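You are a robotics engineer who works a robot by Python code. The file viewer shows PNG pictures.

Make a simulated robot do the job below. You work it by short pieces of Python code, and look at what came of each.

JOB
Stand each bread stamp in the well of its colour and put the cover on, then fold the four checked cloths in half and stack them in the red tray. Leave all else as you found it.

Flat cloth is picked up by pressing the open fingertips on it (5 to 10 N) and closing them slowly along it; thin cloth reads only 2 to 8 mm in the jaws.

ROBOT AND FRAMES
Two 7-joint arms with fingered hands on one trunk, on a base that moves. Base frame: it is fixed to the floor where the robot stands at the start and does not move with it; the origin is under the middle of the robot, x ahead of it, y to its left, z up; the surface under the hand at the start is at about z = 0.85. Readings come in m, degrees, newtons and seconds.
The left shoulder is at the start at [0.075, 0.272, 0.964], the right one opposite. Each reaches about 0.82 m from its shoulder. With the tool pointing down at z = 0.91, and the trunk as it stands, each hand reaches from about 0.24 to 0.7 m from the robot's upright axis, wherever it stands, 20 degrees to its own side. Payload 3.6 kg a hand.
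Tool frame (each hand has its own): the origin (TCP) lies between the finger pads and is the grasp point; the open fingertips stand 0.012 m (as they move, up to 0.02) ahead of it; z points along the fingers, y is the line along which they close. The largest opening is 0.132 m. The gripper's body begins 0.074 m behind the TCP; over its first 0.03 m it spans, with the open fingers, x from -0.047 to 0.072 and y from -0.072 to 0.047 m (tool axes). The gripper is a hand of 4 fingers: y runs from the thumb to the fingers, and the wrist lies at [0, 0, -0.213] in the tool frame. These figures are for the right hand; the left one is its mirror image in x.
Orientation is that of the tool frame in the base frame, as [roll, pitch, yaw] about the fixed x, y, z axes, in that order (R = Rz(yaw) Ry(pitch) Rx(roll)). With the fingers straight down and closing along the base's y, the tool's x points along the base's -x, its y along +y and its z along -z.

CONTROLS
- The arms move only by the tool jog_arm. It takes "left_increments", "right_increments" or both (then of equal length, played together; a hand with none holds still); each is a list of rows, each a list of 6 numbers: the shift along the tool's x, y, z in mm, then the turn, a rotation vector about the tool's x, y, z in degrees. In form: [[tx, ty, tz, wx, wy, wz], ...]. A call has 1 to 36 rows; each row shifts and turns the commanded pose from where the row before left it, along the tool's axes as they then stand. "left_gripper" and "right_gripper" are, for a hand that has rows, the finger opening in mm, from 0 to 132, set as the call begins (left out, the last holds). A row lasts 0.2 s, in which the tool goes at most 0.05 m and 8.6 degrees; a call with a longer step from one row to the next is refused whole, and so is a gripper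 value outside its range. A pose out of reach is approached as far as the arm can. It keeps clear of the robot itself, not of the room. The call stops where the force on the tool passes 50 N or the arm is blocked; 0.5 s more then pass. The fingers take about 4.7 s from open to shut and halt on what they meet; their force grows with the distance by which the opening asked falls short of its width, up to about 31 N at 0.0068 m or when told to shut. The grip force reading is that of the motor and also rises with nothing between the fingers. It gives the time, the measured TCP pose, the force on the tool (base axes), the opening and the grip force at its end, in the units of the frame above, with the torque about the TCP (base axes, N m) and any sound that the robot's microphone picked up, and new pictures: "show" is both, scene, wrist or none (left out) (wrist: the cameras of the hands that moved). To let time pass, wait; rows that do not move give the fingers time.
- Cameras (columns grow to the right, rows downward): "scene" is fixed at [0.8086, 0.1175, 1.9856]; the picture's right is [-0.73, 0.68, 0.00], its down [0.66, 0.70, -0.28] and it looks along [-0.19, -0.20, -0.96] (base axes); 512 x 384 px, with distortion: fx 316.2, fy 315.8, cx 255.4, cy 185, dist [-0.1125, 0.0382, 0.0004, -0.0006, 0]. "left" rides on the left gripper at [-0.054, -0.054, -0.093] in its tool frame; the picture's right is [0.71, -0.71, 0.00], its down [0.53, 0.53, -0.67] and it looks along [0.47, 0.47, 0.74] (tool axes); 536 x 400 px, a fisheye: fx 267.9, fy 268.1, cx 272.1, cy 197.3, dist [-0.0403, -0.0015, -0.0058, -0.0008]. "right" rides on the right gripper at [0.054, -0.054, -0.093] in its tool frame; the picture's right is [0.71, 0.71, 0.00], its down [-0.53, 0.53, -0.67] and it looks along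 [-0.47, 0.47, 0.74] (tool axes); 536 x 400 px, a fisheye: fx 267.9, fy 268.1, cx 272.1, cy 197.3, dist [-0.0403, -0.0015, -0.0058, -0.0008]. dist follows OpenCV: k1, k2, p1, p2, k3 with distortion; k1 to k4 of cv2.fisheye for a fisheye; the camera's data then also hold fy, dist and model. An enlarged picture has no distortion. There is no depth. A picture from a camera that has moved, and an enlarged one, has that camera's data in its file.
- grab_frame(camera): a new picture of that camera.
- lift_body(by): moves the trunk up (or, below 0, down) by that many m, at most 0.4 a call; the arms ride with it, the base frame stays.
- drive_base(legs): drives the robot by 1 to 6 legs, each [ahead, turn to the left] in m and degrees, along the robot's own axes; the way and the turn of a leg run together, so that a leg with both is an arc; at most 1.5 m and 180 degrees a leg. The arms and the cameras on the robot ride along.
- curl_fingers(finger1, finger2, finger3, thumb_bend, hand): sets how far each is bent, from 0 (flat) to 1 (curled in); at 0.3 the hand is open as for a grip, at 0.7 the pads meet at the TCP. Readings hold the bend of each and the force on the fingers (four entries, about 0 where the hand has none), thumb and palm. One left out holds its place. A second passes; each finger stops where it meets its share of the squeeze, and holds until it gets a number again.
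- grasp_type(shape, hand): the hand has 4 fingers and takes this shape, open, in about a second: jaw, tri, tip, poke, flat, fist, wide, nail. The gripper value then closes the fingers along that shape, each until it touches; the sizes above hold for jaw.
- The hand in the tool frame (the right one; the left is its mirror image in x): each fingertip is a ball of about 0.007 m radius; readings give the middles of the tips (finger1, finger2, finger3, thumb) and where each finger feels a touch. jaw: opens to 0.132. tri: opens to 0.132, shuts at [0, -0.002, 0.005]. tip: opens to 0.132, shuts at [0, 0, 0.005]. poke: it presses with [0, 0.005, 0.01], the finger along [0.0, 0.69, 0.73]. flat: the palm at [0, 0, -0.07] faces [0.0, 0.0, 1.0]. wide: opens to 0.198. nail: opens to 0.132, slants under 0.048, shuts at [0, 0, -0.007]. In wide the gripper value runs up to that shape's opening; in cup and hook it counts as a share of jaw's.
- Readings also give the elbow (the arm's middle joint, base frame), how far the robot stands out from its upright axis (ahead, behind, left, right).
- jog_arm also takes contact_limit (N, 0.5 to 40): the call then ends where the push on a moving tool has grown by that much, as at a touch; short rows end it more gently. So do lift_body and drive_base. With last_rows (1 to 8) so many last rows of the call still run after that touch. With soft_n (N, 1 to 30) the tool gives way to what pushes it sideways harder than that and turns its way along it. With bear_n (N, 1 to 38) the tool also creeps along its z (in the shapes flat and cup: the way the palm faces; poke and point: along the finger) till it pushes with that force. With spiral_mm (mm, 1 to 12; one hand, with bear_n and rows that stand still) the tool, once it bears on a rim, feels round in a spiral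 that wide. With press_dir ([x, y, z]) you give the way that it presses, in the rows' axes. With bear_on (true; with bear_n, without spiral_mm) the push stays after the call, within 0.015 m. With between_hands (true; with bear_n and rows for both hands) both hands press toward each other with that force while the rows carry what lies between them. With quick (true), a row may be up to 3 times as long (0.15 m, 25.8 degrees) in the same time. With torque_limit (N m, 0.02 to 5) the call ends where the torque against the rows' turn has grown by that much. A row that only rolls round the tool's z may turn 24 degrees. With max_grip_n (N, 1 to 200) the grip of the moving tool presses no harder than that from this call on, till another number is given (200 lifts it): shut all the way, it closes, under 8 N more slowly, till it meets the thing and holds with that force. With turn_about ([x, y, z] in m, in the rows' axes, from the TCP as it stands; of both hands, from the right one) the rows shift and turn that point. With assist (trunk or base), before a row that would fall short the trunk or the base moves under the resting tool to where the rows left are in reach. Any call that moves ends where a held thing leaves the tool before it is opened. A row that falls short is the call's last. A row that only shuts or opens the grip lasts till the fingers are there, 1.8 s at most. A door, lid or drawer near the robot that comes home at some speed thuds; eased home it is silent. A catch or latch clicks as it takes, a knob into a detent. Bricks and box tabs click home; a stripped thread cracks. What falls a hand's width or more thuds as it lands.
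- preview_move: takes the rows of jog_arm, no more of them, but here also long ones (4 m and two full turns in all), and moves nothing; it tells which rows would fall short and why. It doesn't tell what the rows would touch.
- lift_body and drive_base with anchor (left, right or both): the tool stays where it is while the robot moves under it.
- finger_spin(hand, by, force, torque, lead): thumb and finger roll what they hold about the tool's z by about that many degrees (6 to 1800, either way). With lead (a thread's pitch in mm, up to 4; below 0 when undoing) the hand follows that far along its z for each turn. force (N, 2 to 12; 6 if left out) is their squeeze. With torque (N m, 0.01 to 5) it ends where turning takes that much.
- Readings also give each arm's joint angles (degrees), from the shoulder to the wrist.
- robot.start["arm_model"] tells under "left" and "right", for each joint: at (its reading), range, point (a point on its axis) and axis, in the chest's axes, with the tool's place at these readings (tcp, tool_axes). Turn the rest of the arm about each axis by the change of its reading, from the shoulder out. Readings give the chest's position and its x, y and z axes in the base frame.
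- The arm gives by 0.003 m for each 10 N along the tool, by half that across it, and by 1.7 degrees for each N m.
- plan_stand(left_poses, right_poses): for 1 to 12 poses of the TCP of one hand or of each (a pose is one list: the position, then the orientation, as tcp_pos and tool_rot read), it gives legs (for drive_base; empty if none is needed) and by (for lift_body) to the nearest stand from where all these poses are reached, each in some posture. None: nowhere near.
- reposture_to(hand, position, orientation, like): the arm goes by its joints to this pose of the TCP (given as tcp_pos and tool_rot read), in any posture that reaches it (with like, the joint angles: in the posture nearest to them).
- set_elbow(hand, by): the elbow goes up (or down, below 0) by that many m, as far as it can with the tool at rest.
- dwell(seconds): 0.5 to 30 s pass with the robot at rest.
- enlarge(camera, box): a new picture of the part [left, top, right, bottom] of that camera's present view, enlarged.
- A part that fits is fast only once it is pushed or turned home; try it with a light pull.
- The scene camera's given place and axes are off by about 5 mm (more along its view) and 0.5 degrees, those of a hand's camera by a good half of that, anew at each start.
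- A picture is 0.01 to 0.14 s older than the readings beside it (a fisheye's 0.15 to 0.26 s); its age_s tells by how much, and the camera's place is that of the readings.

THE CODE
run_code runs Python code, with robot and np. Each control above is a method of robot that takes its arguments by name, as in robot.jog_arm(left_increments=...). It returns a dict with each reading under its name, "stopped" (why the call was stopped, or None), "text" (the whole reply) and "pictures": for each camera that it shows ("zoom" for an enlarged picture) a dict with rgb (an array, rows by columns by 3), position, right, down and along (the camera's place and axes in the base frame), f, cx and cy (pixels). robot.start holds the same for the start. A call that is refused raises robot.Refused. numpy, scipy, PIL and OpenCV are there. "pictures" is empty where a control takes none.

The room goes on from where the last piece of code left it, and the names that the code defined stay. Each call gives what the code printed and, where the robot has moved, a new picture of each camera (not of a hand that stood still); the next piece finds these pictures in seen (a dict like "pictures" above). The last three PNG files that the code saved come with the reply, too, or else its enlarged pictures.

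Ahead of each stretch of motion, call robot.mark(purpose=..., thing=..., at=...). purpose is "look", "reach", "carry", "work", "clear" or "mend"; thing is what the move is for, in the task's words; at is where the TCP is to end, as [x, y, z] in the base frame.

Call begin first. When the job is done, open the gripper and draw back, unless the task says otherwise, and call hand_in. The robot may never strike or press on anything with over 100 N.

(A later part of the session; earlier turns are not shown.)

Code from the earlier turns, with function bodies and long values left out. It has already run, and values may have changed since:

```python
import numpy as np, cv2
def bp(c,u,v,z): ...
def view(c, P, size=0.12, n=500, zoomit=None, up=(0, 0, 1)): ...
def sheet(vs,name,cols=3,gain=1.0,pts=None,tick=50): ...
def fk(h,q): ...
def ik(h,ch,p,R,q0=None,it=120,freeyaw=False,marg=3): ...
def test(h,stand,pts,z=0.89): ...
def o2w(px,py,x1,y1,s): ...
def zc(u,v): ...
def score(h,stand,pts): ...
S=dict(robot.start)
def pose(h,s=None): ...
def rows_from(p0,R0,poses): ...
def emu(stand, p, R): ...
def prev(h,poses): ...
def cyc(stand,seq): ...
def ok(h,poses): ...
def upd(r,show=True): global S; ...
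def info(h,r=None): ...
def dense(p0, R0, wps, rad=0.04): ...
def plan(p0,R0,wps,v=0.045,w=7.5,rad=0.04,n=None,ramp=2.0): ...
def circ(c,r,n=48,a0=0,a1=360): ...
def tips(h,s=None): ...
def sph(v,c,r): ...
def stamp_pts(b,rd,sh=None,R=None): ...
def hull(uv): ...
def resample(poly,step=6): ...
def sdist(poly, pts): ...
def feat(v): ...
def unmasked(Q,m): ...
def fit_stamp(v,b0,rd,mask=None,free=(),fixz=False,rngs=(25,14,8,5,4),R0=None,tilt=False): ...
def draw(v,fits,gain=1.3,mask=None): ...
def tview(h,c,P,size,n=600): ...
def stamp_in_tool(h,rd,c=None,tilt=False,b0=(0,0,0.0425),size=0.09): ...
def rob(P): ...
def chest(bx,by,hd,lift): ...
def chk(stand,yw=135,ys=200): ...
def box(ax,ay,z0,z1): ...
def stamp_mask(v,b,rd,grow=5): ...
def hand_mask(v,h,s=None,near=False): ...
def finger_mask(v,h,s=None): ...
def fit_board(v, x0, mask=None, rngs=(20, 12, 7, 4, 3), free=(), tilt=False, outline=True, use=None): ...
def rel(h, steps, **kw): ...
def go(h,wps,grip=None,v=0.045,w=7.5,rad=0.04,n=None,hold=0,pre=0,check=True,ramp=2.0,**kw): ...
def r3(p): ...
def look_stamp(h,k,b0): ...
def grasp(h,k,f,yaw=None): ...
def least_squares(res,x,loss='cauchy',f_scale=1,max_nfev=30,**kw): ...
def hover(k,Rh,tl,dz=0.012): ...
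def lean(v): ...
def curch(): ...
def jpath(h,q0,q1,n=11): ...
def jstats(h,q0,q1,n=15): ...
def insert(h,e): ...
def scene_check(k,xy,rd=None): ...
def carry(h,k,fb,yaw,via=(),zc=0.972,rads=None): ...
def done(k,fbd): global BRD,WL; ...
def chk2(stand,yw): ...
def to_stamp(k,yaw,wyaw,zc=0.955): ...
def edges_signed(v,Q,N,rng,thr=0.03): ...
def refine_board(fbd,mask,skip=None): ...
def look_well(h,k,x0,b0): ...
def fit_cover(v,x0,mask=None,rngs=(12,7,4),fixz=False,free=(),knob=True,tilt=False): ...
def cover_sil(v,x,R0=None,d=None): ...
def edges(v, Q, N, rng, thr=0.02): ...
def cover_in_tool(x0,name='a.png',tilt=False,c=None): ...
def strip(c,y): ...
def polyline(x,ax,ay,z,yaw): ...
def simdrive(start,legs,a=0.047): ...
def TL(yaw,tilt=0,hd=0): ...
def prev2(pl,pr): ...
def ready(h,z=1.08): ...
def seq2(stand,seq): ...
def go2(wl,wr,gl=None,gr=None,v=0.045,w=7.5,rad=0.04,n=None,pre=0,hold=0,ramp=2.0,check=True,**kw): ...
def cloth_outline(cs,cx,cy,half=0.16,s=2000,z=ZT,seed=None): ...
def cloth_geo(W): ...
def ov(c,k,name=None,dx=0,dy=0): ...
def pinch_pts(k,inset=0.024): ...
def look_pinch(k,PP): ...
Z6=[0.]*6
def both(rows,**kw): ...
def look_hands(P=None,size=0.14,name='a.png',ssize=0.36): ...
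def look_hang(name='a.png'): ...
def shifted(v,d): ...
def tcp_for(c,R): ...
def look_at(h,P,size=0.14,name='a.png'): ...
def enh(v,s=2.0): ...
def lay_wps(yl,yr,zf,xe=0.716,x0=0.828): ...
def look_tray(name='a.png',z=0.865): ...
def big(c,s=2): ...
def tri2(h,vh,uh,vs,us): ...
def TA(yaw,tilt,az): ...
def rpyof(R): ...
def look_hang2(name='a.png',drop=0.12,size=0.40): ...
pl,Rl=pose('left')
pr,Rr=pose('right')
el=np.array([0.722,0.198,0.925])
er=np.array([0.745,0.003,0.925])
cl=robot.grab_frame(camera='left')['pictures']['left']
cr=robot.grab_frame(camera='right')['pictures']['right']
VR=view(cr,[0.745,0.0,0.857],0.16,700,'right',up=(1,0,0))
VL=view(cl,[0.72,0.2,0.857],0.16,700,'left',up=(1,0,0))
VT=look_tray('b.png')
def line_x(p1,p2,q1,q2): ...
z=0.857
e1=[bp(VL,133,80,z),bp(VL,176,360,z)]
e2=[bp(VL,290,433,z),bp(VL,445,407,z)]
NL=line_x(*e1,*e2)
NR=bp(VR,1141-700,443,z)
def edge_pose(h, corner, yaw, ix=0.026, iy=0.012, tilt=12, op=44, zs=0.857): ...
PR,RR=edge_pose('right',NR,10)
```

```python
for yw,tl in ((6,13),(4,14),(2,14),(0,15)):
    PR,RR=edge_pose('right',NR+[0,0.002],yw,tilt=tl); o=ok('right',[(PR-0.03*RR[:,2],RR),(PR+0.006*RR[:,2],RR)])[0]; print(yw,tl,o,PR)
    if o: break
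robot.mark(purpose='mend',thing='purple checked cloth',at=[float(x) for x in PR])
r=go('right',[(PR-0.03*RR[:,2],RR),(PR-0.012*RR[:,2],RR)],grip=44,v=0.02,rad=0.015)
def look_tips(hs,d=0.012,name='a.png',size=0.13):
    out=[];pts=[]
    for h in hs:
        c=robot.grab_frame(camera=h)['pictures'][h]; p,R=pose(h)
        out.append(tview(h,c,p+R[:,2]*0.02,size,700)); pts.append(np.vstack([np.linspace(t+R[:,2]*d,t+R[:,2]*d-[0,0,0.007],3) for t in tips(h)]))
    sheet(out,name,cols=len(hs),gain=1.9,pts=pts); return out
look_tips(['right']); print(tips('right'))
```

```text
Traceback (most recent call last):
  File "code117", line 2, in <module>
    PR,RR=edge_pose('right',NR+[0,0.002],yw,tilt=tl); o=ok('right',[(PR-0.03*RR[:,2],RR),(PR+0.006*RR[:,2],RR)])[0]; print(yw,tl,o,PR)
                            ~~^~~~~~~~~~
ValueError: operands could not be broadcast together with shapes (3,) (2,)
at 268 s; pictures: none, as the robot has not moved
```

```python
for yw,tl in ((6,13),(4,14),(2,14),(0,15)):
    PR,RR=edge_pose('right',NR+[0,0.002,0],yw,tilt=tl); o=ok('right',[(PR-0.03*RR[:,2],RR),(PR+0.006*RR[:,2],RR)])[0]; print(yw,tl,o,PR)
    if o: break
robot.mark(purpose='mend',thing='purple checked cloth',at=[float(x) for x in PR])
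r=go('right',[(PR-0.03*RR[:,2],RR),(PR-0.012*RR[:,2],RR)],grip=44,v=0.02,rad=0.015)
def look_tips(hs,d=0.012,name='a.png',size=0.13):
    out=[];pts=[]
    for h in hs:
        c=robot.grab_frame(camera=h)['pictures'][h]; p,R=pose(h)
        out.append(tview(h,c,p+R[:,2]*0.02,size,700)); pts.append(np.vstack([np.linspace(t+R[:,2]*d,t+R[:,2]*d-[0,0,0.007],3) for t in tips(h)]))
    sheet(out,name,cols=len(hs),gain=1.9,pts=pts); return out
look_tips(['right']); print(tips('right'))
```

```text
6 13 False [0.74735899 0.013408   0.87348472]
4 14 True [0.74852275 0.01242981 0.87381235]
right t 269.8 pos [0.7484, 0.0093, 0.8855] rot [169.9, 9.9, -131.6] F [-0.3, 0.1, -0.3] w 0.0456 gf 0.0 ff [0.0, 0.1, 0.0, 0.0, 0.0, 0.1] stopped None
[[ 0.7291224  -0.01079564  0.8756822 ]
 [ 0.72712808  0.02823418  0.88529397]
 [ 0.76679509  0.03163614  0.88558531]
 [ 0.76983687 -0.0081314   0.87514978]]
at 270 s; pictures: scene, right, a.png
```

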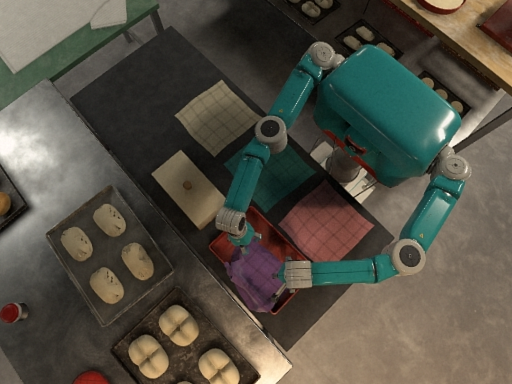

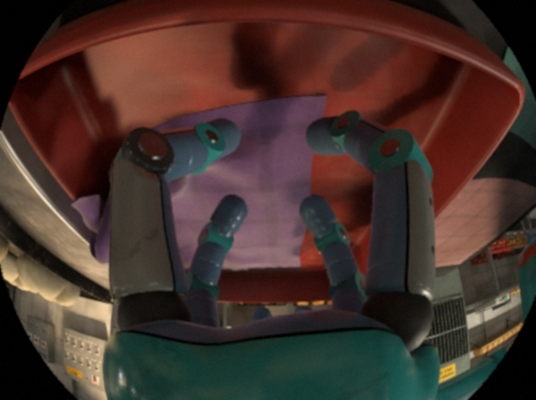

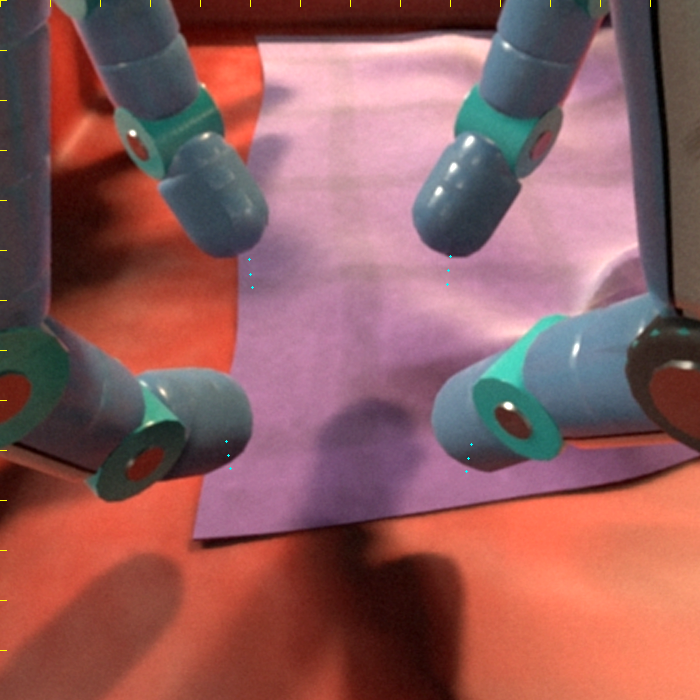

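```python
p,R=pose('right'); d=R.T@np.array([0.002,0.0015,0])*1000
robot.mark(purpose='mend',thing='purple checked cloth',at=[float(x) for x in PR])
r=upd(robot.jog_arm(right_increments=[[d[0],d[1],7+d[2],0,0,0],[0,0,5,0,0,0]]+[Z6]*4,bear_n=6)); info('right'); print(tips('right'))
r=upd(robot.jog_arm(right_increments=[Z6]+[[0,0,0.6,0,0,0]]*7+[Z6],bear_n=6,right_gripper=0,max_grip_n=25)); info('right')
look_tips(['right'],d=0)
```

```text
right t 270.3 pos [0.7488, 0.0118, 0.88] rot [170.0, 10.0, -131.6] F [-0.4, -0.1, 0.0] w 0.0456 gf 0.0 ff [0.0, 0.1, 0.0, 0.1, 0.0, 0.0] stopped None
[[ 0.7295404  -0.00828822  0.87013181]
 [ 0.72753436  0.03074063  0.87974508]
 [ 0.76720156  0.03413058  0.88013394]
 [ 0.77025685 -0.00563617  0.86969935]]
right t 273.4 pos [0.7469, 0.013, 0.8709] rot [170.0, 9.9, -131.6] F [-0.8, -0.5, 2.3] w 0.0 gf 25.3 ff [0.0, 0.0, 0.0, 0.1, 0.0, 0.0] stopped None
at 273 s; pictures: scene, right, a.png
```

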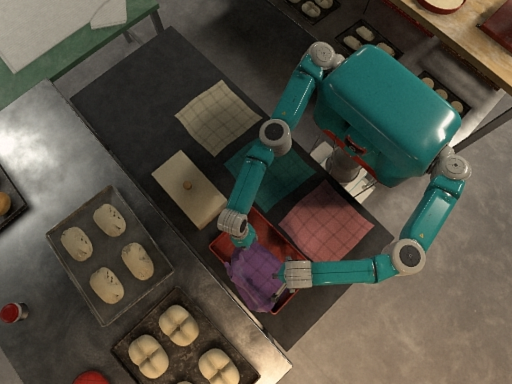

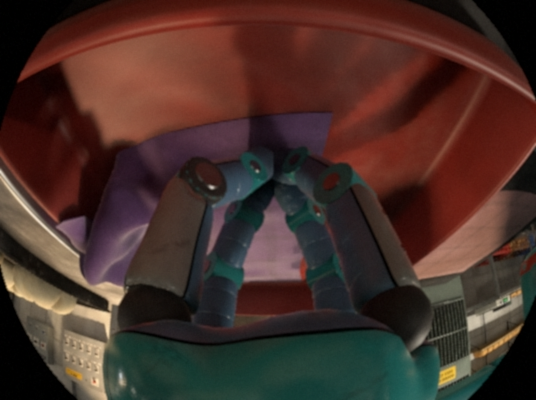

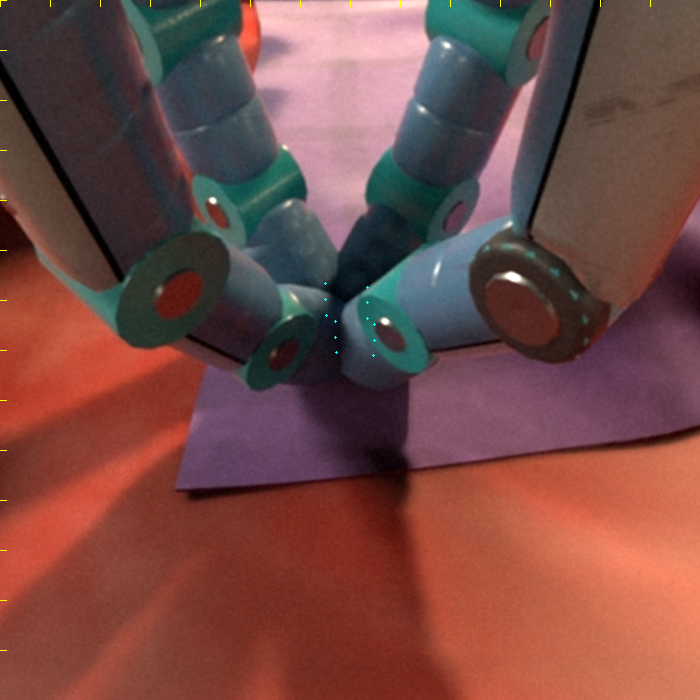

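```python
print(S['text'][:900])
p,R=pose('right')
print(ok('right',[(p+[0.004,0,0.0],R)]))
print(ok('right',[(p+[0.008,0,0.0],R)]))
```

```text
t: 273.4
left_tcp_pos: [0.7217, 0.1975, 0.9254]
left_tool_rot: [-179.7, 0.1, -128.0]
left_ft_force: [0.0, -0.2, 0.3]
left_wrist_torque: [0.02, 0.01, 0.0]
left_grip_width: 0.0386
left_grip_force: 0.0
left_shape: jaw
left_bend: [0.58, 0.59, 0.59, 0.59]
left_finger forces: [0.0, 0.0, 0.0, 0.0, 0.1, 0.1]
left_fingertips: [[-0.0258, 0.0001, 0.0053], [-0.0002, 0.0257, 0.0053], [0.0261, -0.0004, 0.005], [0.0001, -0.0248, 0.0049]]
left_joint angles: [92.1, 32.3, -74.2, 55.7, -86.6, 90.7, 3.2]
left_elbow: [0.4839, 0.366, 1.1328]
right_tcp_pos: [0.7469, 0.013, 0.8709]
right_tool_rot: [170.0, 9.9, -131.6]
right_ft_force: [-0.8, -0.5, 2.3]
right_wrist_torque: [-0.02, -0.08, -0.02]
right_grip_width: 0.0
right_grip_force: 25.3
right_shape: jaw
right_bend: [0.69, 0.7, 0.7, 0.7]
right_finger forces: [0.0, 0.0, 0.0, 0.1, 0.0, 0.0]
right_fingertips: [[0.0033, 0.0002, 0.0082], [0.0001, 0.0059, 0.0056], [-0
(False, 'right hand would fall short: row 1 (row 1: the arm is stretched; short by 0.005 m and 0.0 degrees; the last pose is in reach with the trunk moved by -0.05 m; with assist the robot looks for a place from which the rows are in reach)\nright fingertips at the last pose, as now bent (base frame): [[0.75, 0.013, 0.861], [0.748, 0.019, 0.865], [0.756, 0.019, 0.864], [0.757, 0.011, 0.863]]')
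(False, 'right hand would fall short: row 1 (row 1: the arm is stretched; short by 0.009 m and 0.0 degrees; the last pose is in reach with the trunk moved by -0.05 m; with assist the robot looks for a place from which the rows are in reach)\nright fingertips at the last pose, as now bent (base frame): [[0.754, 0.013, 0.861], [0.752, 0.019, 0.865], [0.76, 0.019, 0.864], [0.761, 0.011, 0.862]]')
at 273 s; pictures: scene
```

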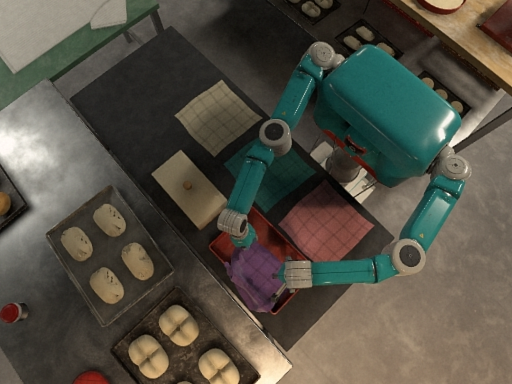

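```python
p,R=pose('right')
robot.mark(purpose='mend',thing='purple checked cloth',at=[float(x) for x in PR])
r=go('right',[(p+[-0.002,-0.003,0.016],R)],v=0.01)
r=upd(robot.jog_arm(right_increments=[Z6],right_gripper=44))
r=upd(robot.lift_body(by=-0.05,anchor='both')); info('left'); info('right'); print(S['chest position'])
PR,RR=edge_pose('right',NR+[0.002,0.002,0],7,tilt=13); print(PR,ok('right',[(PR+0.006*RR[:,2]+[0.004,0,0],RR)])[0])
cr=robot.grab_frame(camera='right')['pictures']['right']; VR=view(cr,[0.745,0.0,0.857],0.12,700,'right',up=(1,0,0)); sheet([VR],'a.png',cols=1,gain=2,pts=[NR[None]])
```

```text
right t 274.9 pos [0.7467, 0.0114, 0.8856] rot [169.9, 9.9, -131.6] F [-0.2, 0.0, -0.3] w 0.0 gf 2.9 ff [0.0, 0.0, 0.0, 0.0, 0.0, 0.0] stopped None
left t 277.7 pos [0.7209, 0.1974, 0.925] rot [-179.7, 0.1, -127.9] F [-0.2, -0.3, 0.3] w 0.0386 gf 0.0 ff [0.1, 0.0, 0.0, 0.1, 0.0, 0.0] stopped None
right t 277.7 pos [0.7453, 0.0108, 0.8864] rot [169.9, 10.0, -131.6] F [-0.2, -0.2, -0.4] w 0.0454 gf 0.0 ff [0.1, 0.0, 0.0, 0.1, 0.1, 0.0] stopped None
[0.1435, 0.0389, 1.0479]
[0.74877255 0.0137979  0.87348472] False
at 278 s; pictures: scene, right, a.png
```

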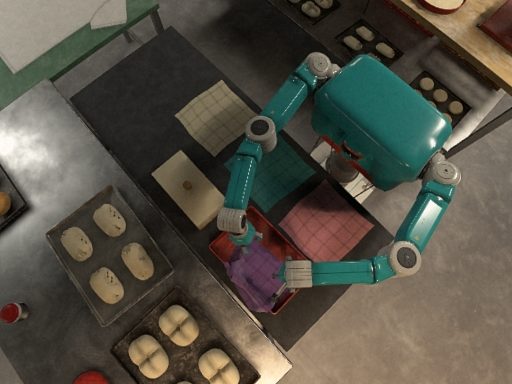

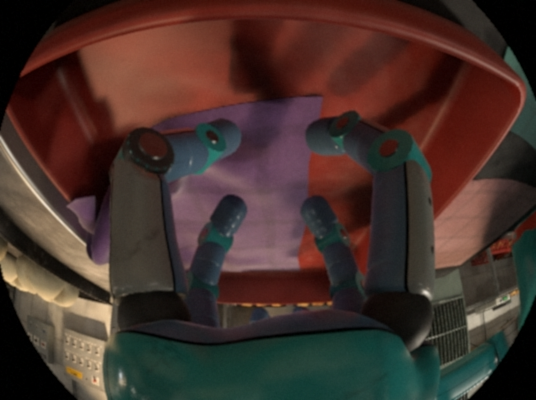

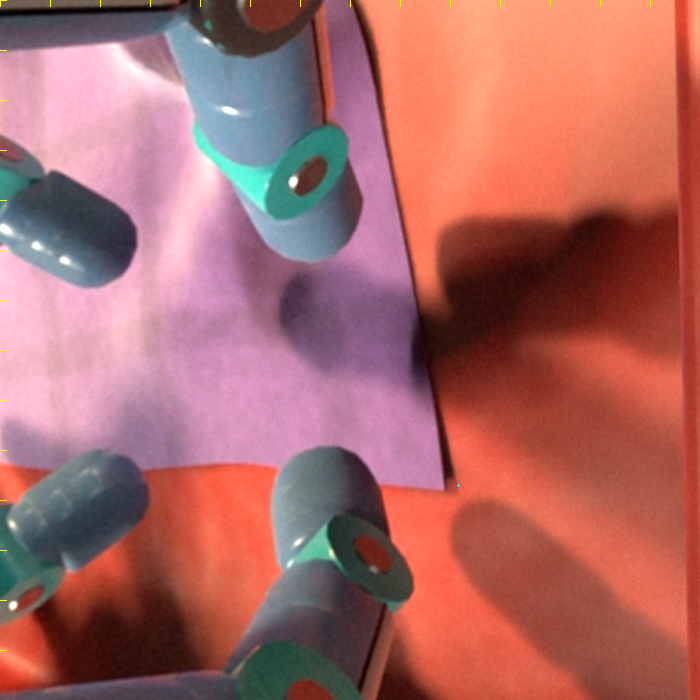

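```python
NR=bp(VR,445,490,0.857); print(NR)
for yw,tl in ((5,14),(4,14),(2,14),(0,15)):
    PR,RR=edge_pose('right',NR+[0.002,0.0005,0],yw,tilt=tl); o=ok('right',[(PR+0.006*RR[:,2]+[0.004,0,0],RR)])[0]; print(yw,tl,o,PR)
    if o: break
def press_close(targets,bear=6,down=0.6,close=True):
    # targets: hand -> (touch pose); come down onto it, bear, then shut while following the surface
    a={}
    for h,(P,R) in targets.items():
        p,R0=pose(h); ps=plan(p,R0,[(P-0.006*R[:,2],R),(P+0.001*R[:,2],R)],v=0.008,rad=0.004,n=4,ramp=0.5)
        a[h+'_increments']=rows_from(p,R0,ps)+[Z6]*4
    r=upd(robot.jog_arm(**a,bear_n=bear))
    for h in targets: info(h)
    F=[S[h+'_ft_force'][2] for h in targets]
    if min(F)<3.5 or not close: print('NOT CLOSED',F,r['text'][-400:]); return False
    a={h+'_increments':[Z6]+[[0,0,down,0,0,0]]*7+[Z6] for h in targets}; a.update({h+'_gripper':0 for h in targets})
    r=upd(robot.jog_arm(**a,bear_n=bear,max_grip_n=25))
    for h in targets: info(h)
    return True
robot.mark(purpose='mend',thing='purple checked cloth',at=[float(x) for x in PR])
if o: press_close({'right':(PR,RR)})
look_tips(['right'],d=0)
```

```text
[ 0.72363869 -0.01960668  0.857     ]
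5 14 True [0.74886518 0.01372996 0.87381235]
right t 279.8 pos [0.75, 0.0153, 0.8721] rot [170.7, 10.0, -131.0] F [-0.8, 0.2, 9.0] w 0.0421 gf 0.2 ff [0.5, 0.0, 0.0, 0.0, 0.6, 0.0] stopped None
right t 284.2 pos [0.7497, 0.0162, 0.8693] rot [170.2, 9.9, -130.9] F [-1.2, 0.2, 6.4] w 0.0 gf 25.1 ff [0.1, 0.1, 0.0, 0.1, 0.0, 0.0] stopped None
at 284 s; pictures: scene, right, a.png
```

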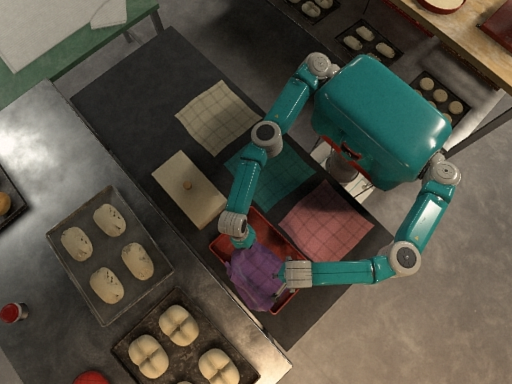

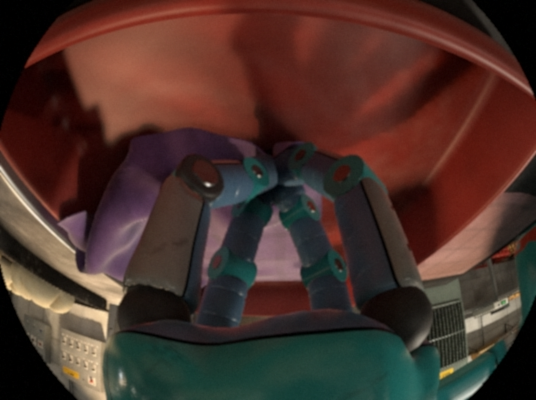

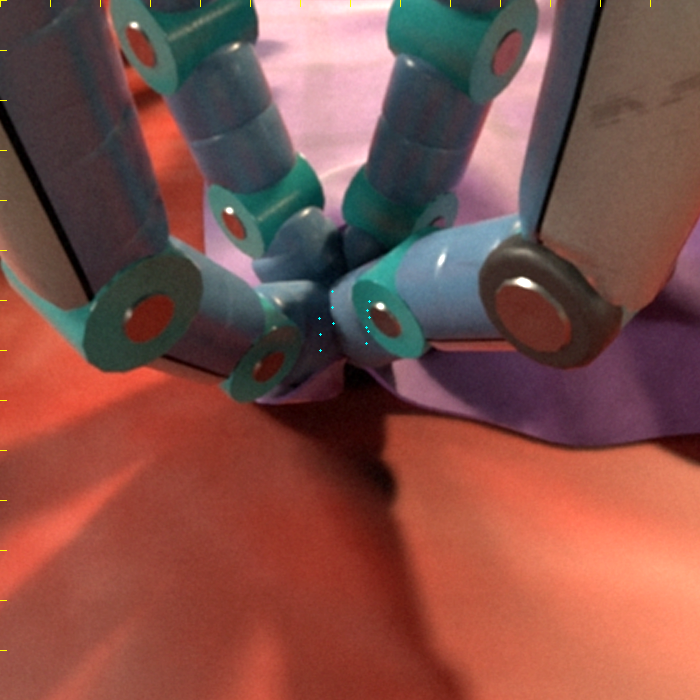

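```python
p,R=pose('right')
robot.mark(purpose='mend',thing='purple checked cloth',at=[0.738,-0.017,0.915])
r=go('right',[(p+[-0.003,-0.002,0.03],R),([0.738,-0.017,0.915],R)],v=0.014,rad=0.02,hold=1)
cl=robot.grab_frame(camera='left')['pictures']['left']; cr=robot.grab_frame(camera='right')['pictures']['right']
VL=view(cl,[0.72,0.19,0.857],0.16,700,'left',up=(1,0,0)); VR=tview('right',cr,pose('right')[0]-[0,0,0.02],0.14,700); sheet([VL,VR],'a.png',cols=2,gain=2); VT=look_tray('b.png')
```

```text
right t 286.3 pos [0.7379, -0.0176, 0.9113] rot [170.1, 9.7, -131.1] F [-0.5, 0.3, -0.5] w 0.0016 gf 0.1 ff [0.0, 0.0, 0.1, 0.1, 0.1, 0.1] stopped None
at 286 s; pictures: scene, right, a.png, b.png
```

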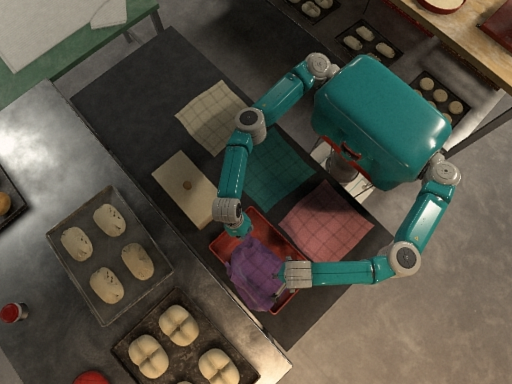

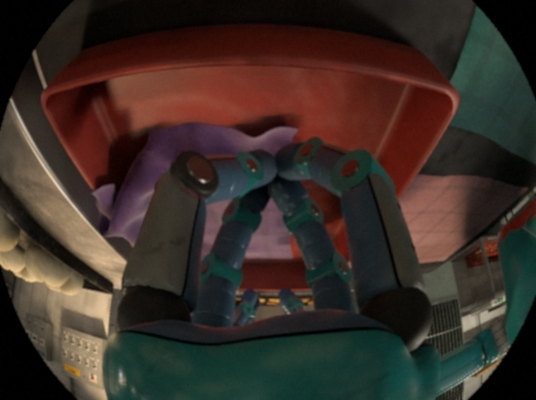

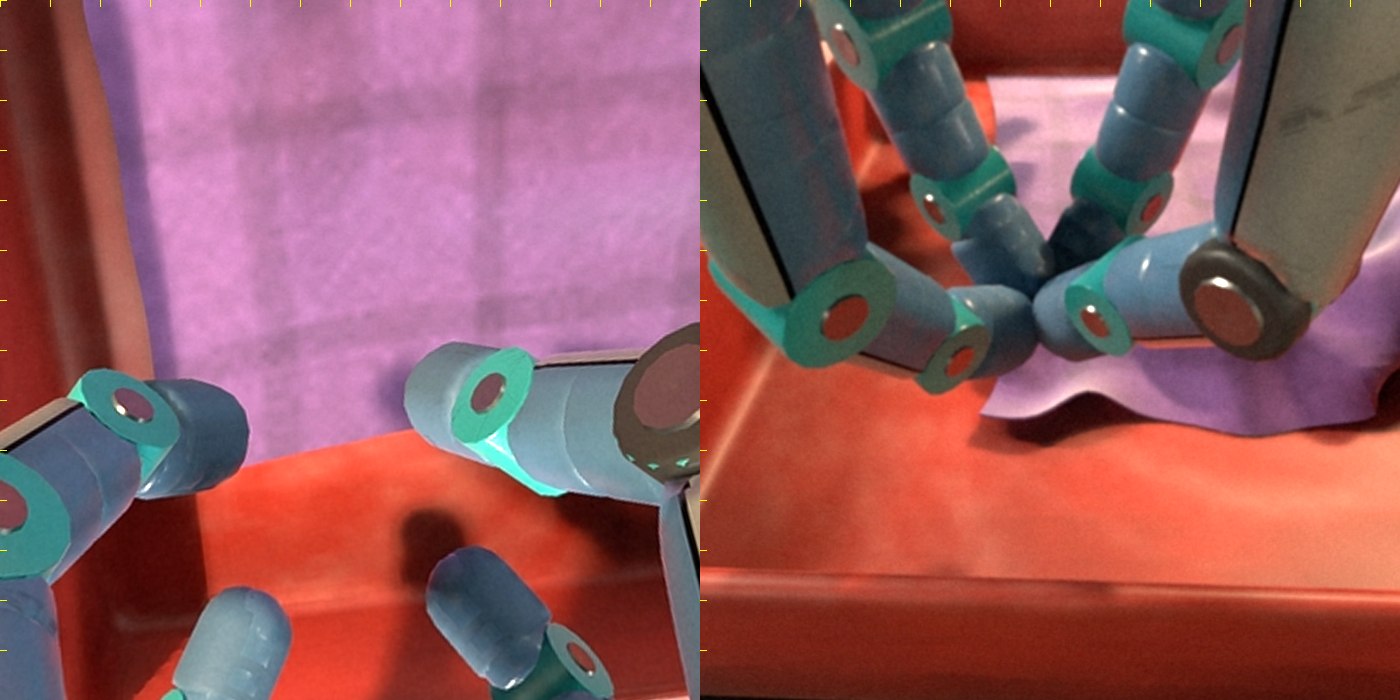

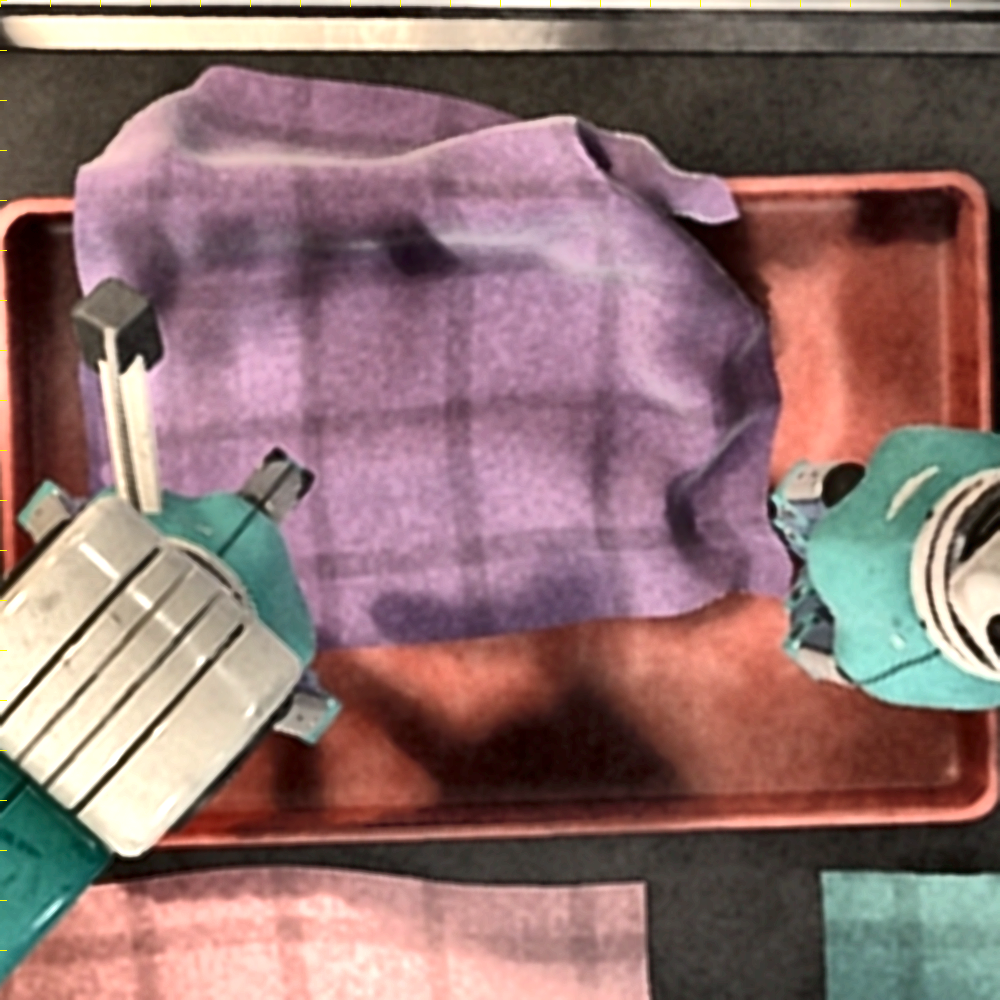

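```python
P=np.array([0.752,0.028,0.8715]); R=TA(228,8,25); E=np.array([0.725,0.004,0.8665]); RE=TA(228,0,25)
print(ok('right',[(P+[0.004,0,-0.005],R)])[0],ok('right',[(E+[0.005,0,-0.003],RE)])[0])
robot.mark(purpose='mend',thing='purple checked cloth',at=[float(x) for x in E])
r=go('right',[(P+[-0.003,-0.002,0.035],R),(P-0.012*R[:,2],R)],grip=42,v=0.014,rad=0.02,hold=1)
look_tips(['right'],d=0.012,size=0.15)
```

```text
True True
right t 288.1 pos [0.7507, 0.0272, 0.8836] rot [-177.0, 7.3, -131.8] F [-0.2, 0.0, -0.1] w 0.0427 gf 0.0 ff [0.1, 0.0, 0.0, 0.1, 0.0, 0.1] stopped None
at 288 s; pictures: scene, right, a.png
```

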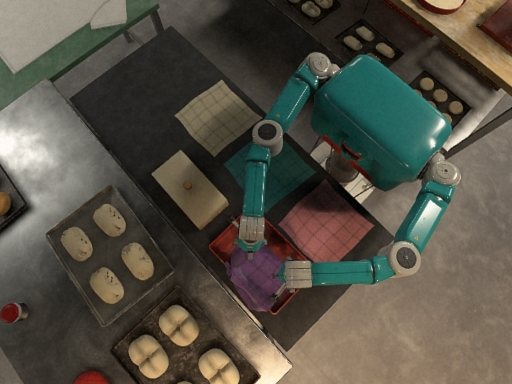

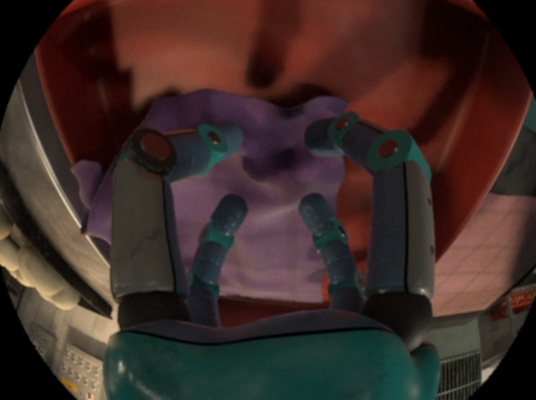

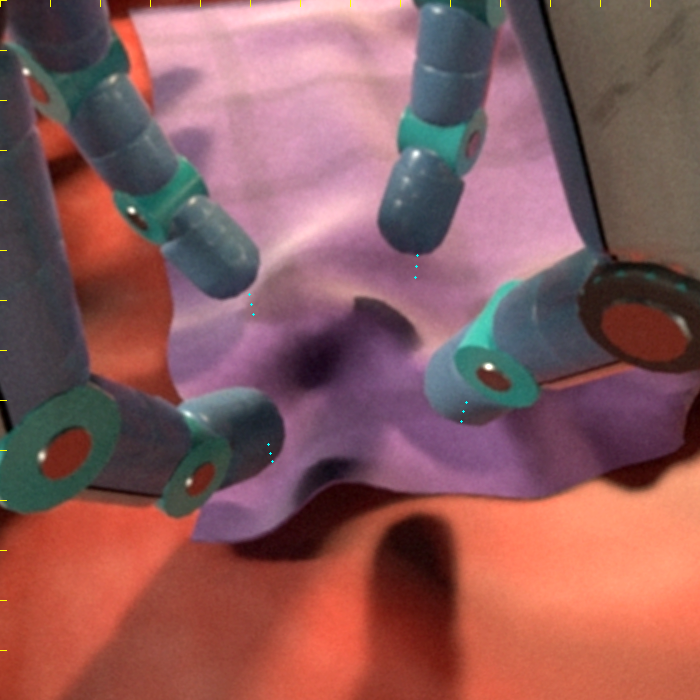

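```python
p,R0=pose('right')
robot.mark(purpose='mend',thing='purple checked cloth',at=[float(x) for x in E])
r=upd(robot.jog_arm(right_increments=[[0,0,7,0,0,0],[0,0,5,0,0,0]]+[Z6]*2,bear_n=5)); info('right')
p,R0=pose('right')
if S['right_ft_force'][2]>2.5:
    E2=np.array([0.726,0.005,p[2]-0.003])
    r=upd(robot.jog_arm(right_increments=rows_from(p,R0,plan(p,R0,[(E2,RE)],v=0.006,n=7))+[Z6]*2,bear_n=7)); info('right')
cl=robot.grab_frame(camera='left')['pictures']['left']; cr=robot.grab_frame(camera='right')['pictures']['right']
VL=view(cl,[0.72,0.19,0.857],0.16,700,'left',up=(1,0,0)); VR=tview('right',cr,pose('right')[0]-[0,0,0.01],0.15,700); sheet([VL,VR],'a.png',cols=2,gain=2); VT=look_tray('b.png')
```

```text
right t 289.2 pos [0.7522, 0.0278, 0.8692] rot [-176.9, 7.2, -131.8] F [-1.1, -0.3, 7.0] w 0.0427 gf 0.3 ff [0.1, 0.0, 0.0, 0.0, 0.0, 0.0] stopped None
right t 291.5 pos [0.726, 0.0057, 0.8675] rot [-179.8, 0.0, -131.9] F [-0.1, 0.6, 8.3] w 0.0429 gf 0.1 ff [0.1, 0.0, 0.0, 0.0, 0.0, 0.0] stopped None
at 292 s; pictures: scene, right, a.png, b.png
```

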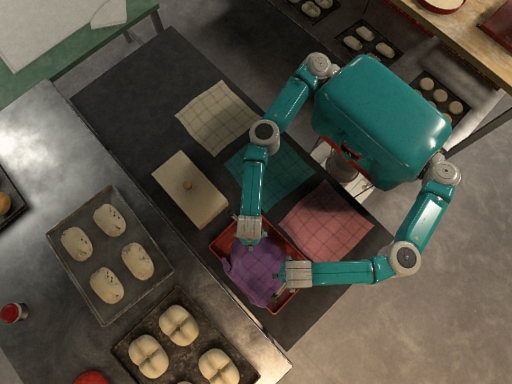

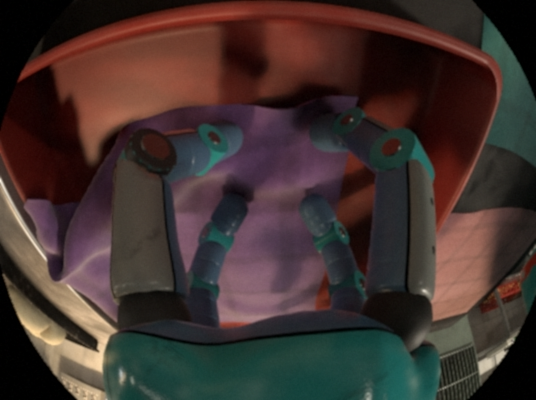

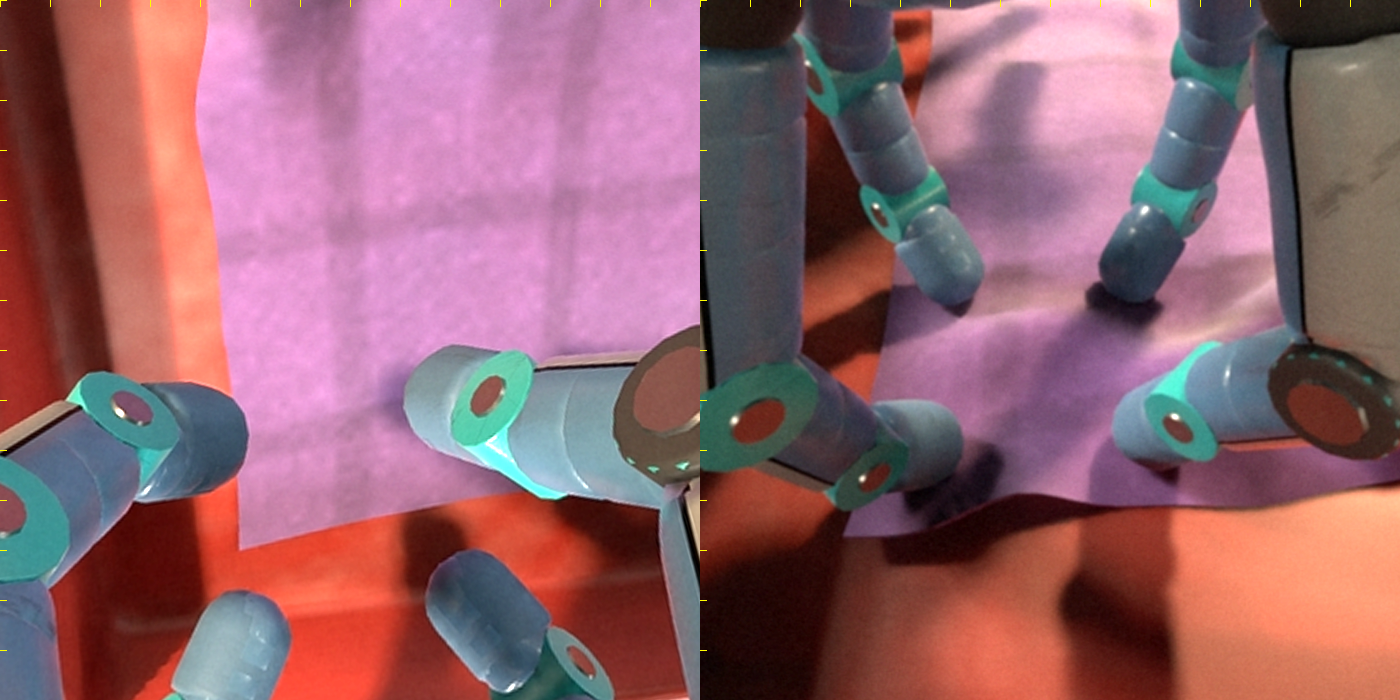

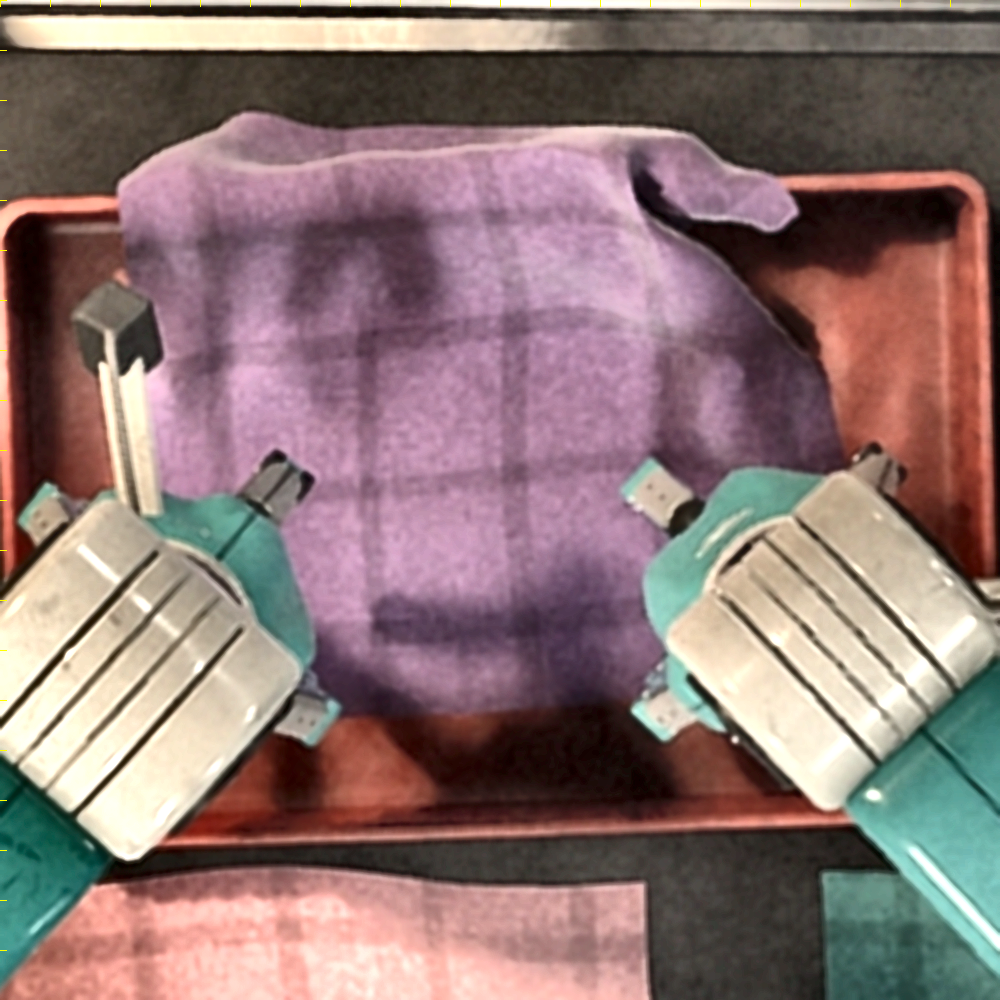

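```python
NL=bp(VL,240,549,0.857); print(NL,bp(VL,500,496,0.857),bp(VL,215,250,0.857))
PL=np.array([max(NL[0]+0.038,0.708),NL[1]-0.031,0.868]); RL=TA(227,0,0); print(PL)
robot.mark(purpose='mend',thing='purple checked cloth',at=[float(x) for x in PL])
r=go('left',[(PL+[0,0,0.04],RL),(PL+[0,0,0.014],RL)],grip=42,v=0.014,rad=0.015,contact_limit=5)
look_tips(['left'],d=0.014,size=0.15)
```

```text
[0.66513532 0.21809081 0.857     ] [0.67632179 0.15105714 0.857     ] [0.74473971 0.21861402 0.857     ]
[0.708      0.18709081 0.868     ]
left t 293.9 pos [0.708, 0.1866, 0.8819] rot [179.8, 0.1, -132.8] F [0.1, -0.1, 0.4] w 0.0421 gf 0.1 ff [0.1, 0.0, 0.1, 0.0, 0.1, 0.1] stopped None
at 294 s; pictures: scene, left, a.png
```

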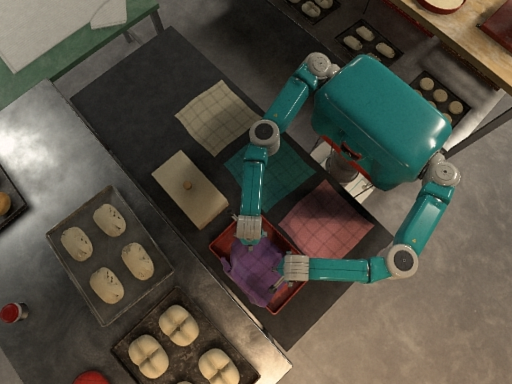

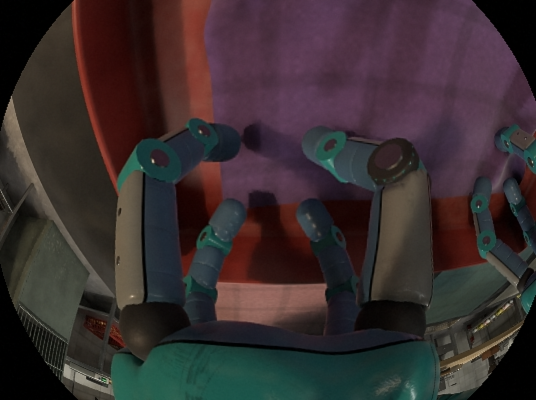

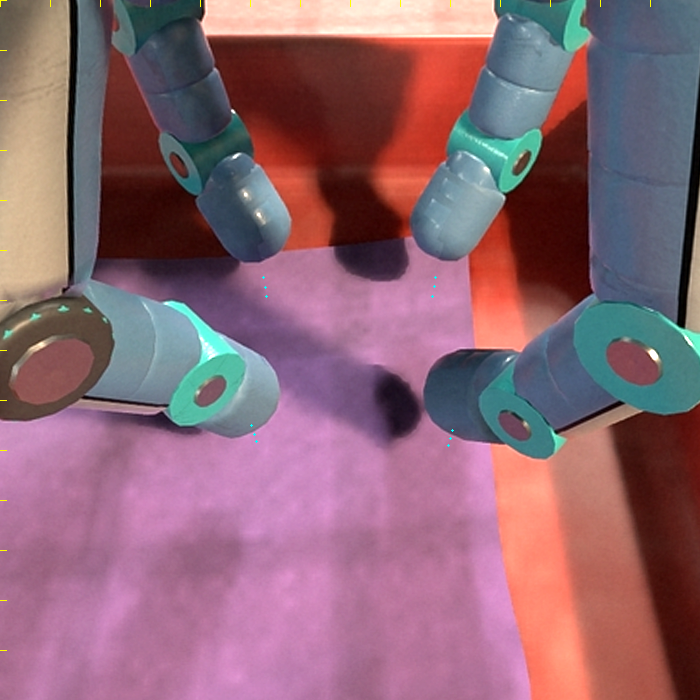

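```python
p,R=pose('left'); d=R.T@np.array([-0.001,-0.003,0])*1000
robot.mark(purpose='mend',thing='purple checked cloth',at=[0.707,0.184,0.867])
r=upd(robot.jog_arm(left_increments=[[d[0],d[1],7,0,0,0],[0,0,6,0,0,0]]+[Z6]*3,bear_n=8)); info('left')
if S['left_ft_force'][2]>4:
    r=both([Z6]*2+[[0,0,0.2,0,0,0]]*6+[Z6],bear_n=8,left_gripper=0,right_gripper=0,max_grip_n=25)
look_tips(['left','right'],d=0,size=0.15)
```

```text
left t 295.4 pos [0.7072, 0.1839, 0.8675] rot [179.8, 0.2, -132.8] F [-1.0, 0.9, 9.2] w 0.0427 gf 0.1 ff [0.0, 0.0, 0.0, 0.1, 0.0, 0.1] stopped None
left t 301.2 pos [0.7069, 0.1828, 0.8688] rot [-179.7, 0.0, -133.0] F [1.4, -1.3, 7.6] w 0.0057 gf 25.0 ff [0.0, 0.0, 0.0, 0.0, 0.0, 0.1] stopped None
right t 301.2 pos [0.7261, 0.0065, 0.8678] rot [-179.8, 0.6, -131.8] F [-0.2, 0.6, 8.3] w 0.0051 gf 24.9 ff [0.0, 0.0, 0.1, 0.1, 0.0, 0.1] stopped None
at 301 s; pictures: scene, right, left, a.png
```

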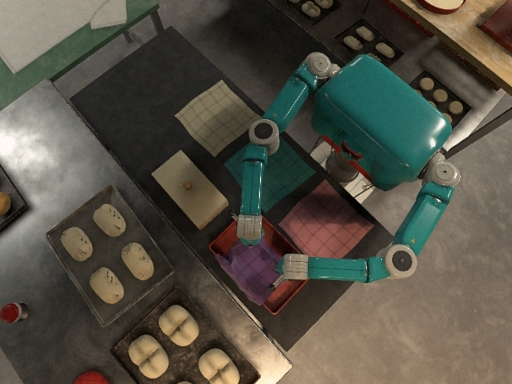

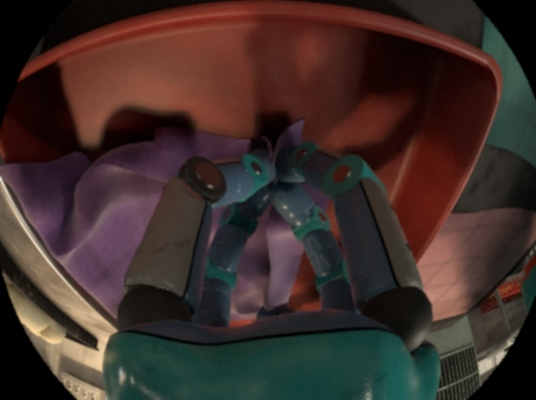

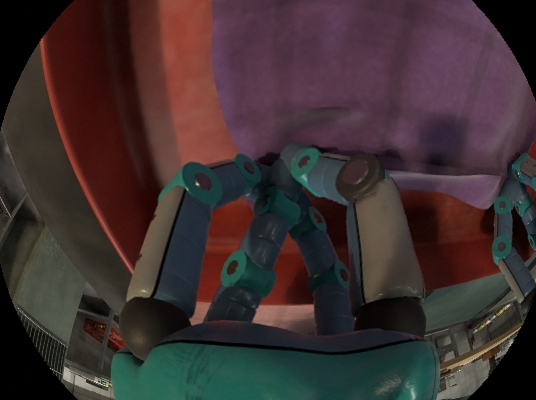

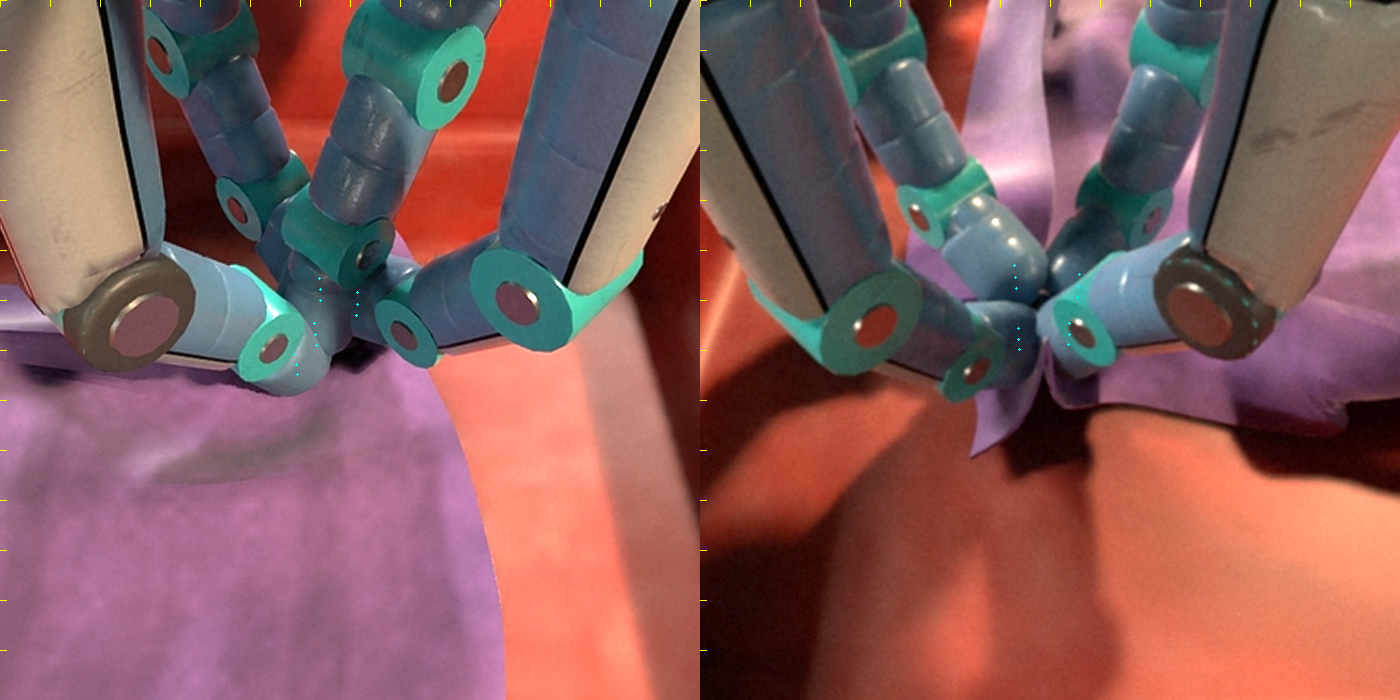

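```python
pl,Rl=pose('left'); pr,Rr=pose('right')
robot.mark(purpose='mend',thing='purple checked cloth',at=[0.705,0.183,0.93])
r=go2([(pl+[0,0,0.03],Rl),([0.705,0.183,0.93],Rl)],[(pr+[0,0,0.03],Rr),([0.715,0.007,0.93],Rr)],v=0.014,rad=0.02,hold=2)
look_hands(size=0.16)
```

```text
left t 302.7 pos [0.7064, 0.1844, 0.9163] rot [179.8, 0.0, -132.9] F [0.0, -0.2, 0.3] w 0.0041 gf 0.0 ff [0.0, 0.0, 0.0, 0.0, 0.0, 0.0] stopped stopped in row 6 (left hand): the held thing left the tool; the commanded pose is now the measured one
right t 302.7 pos [0.7189, 0.006, 0.9162] rot [-179.9, 0.4, -131.9] F [-0.2, 0.0, -0.5] w 0.0051 gf 25.2 ff [0.1, 0.1, 0.0, 0.0, 0.0, 0.0] stopped stopped in row 6 (left hand): the held thing left the tool; the commanded pose is now the measured one
at 304 s; pictures: scene, right, left, a.png
```

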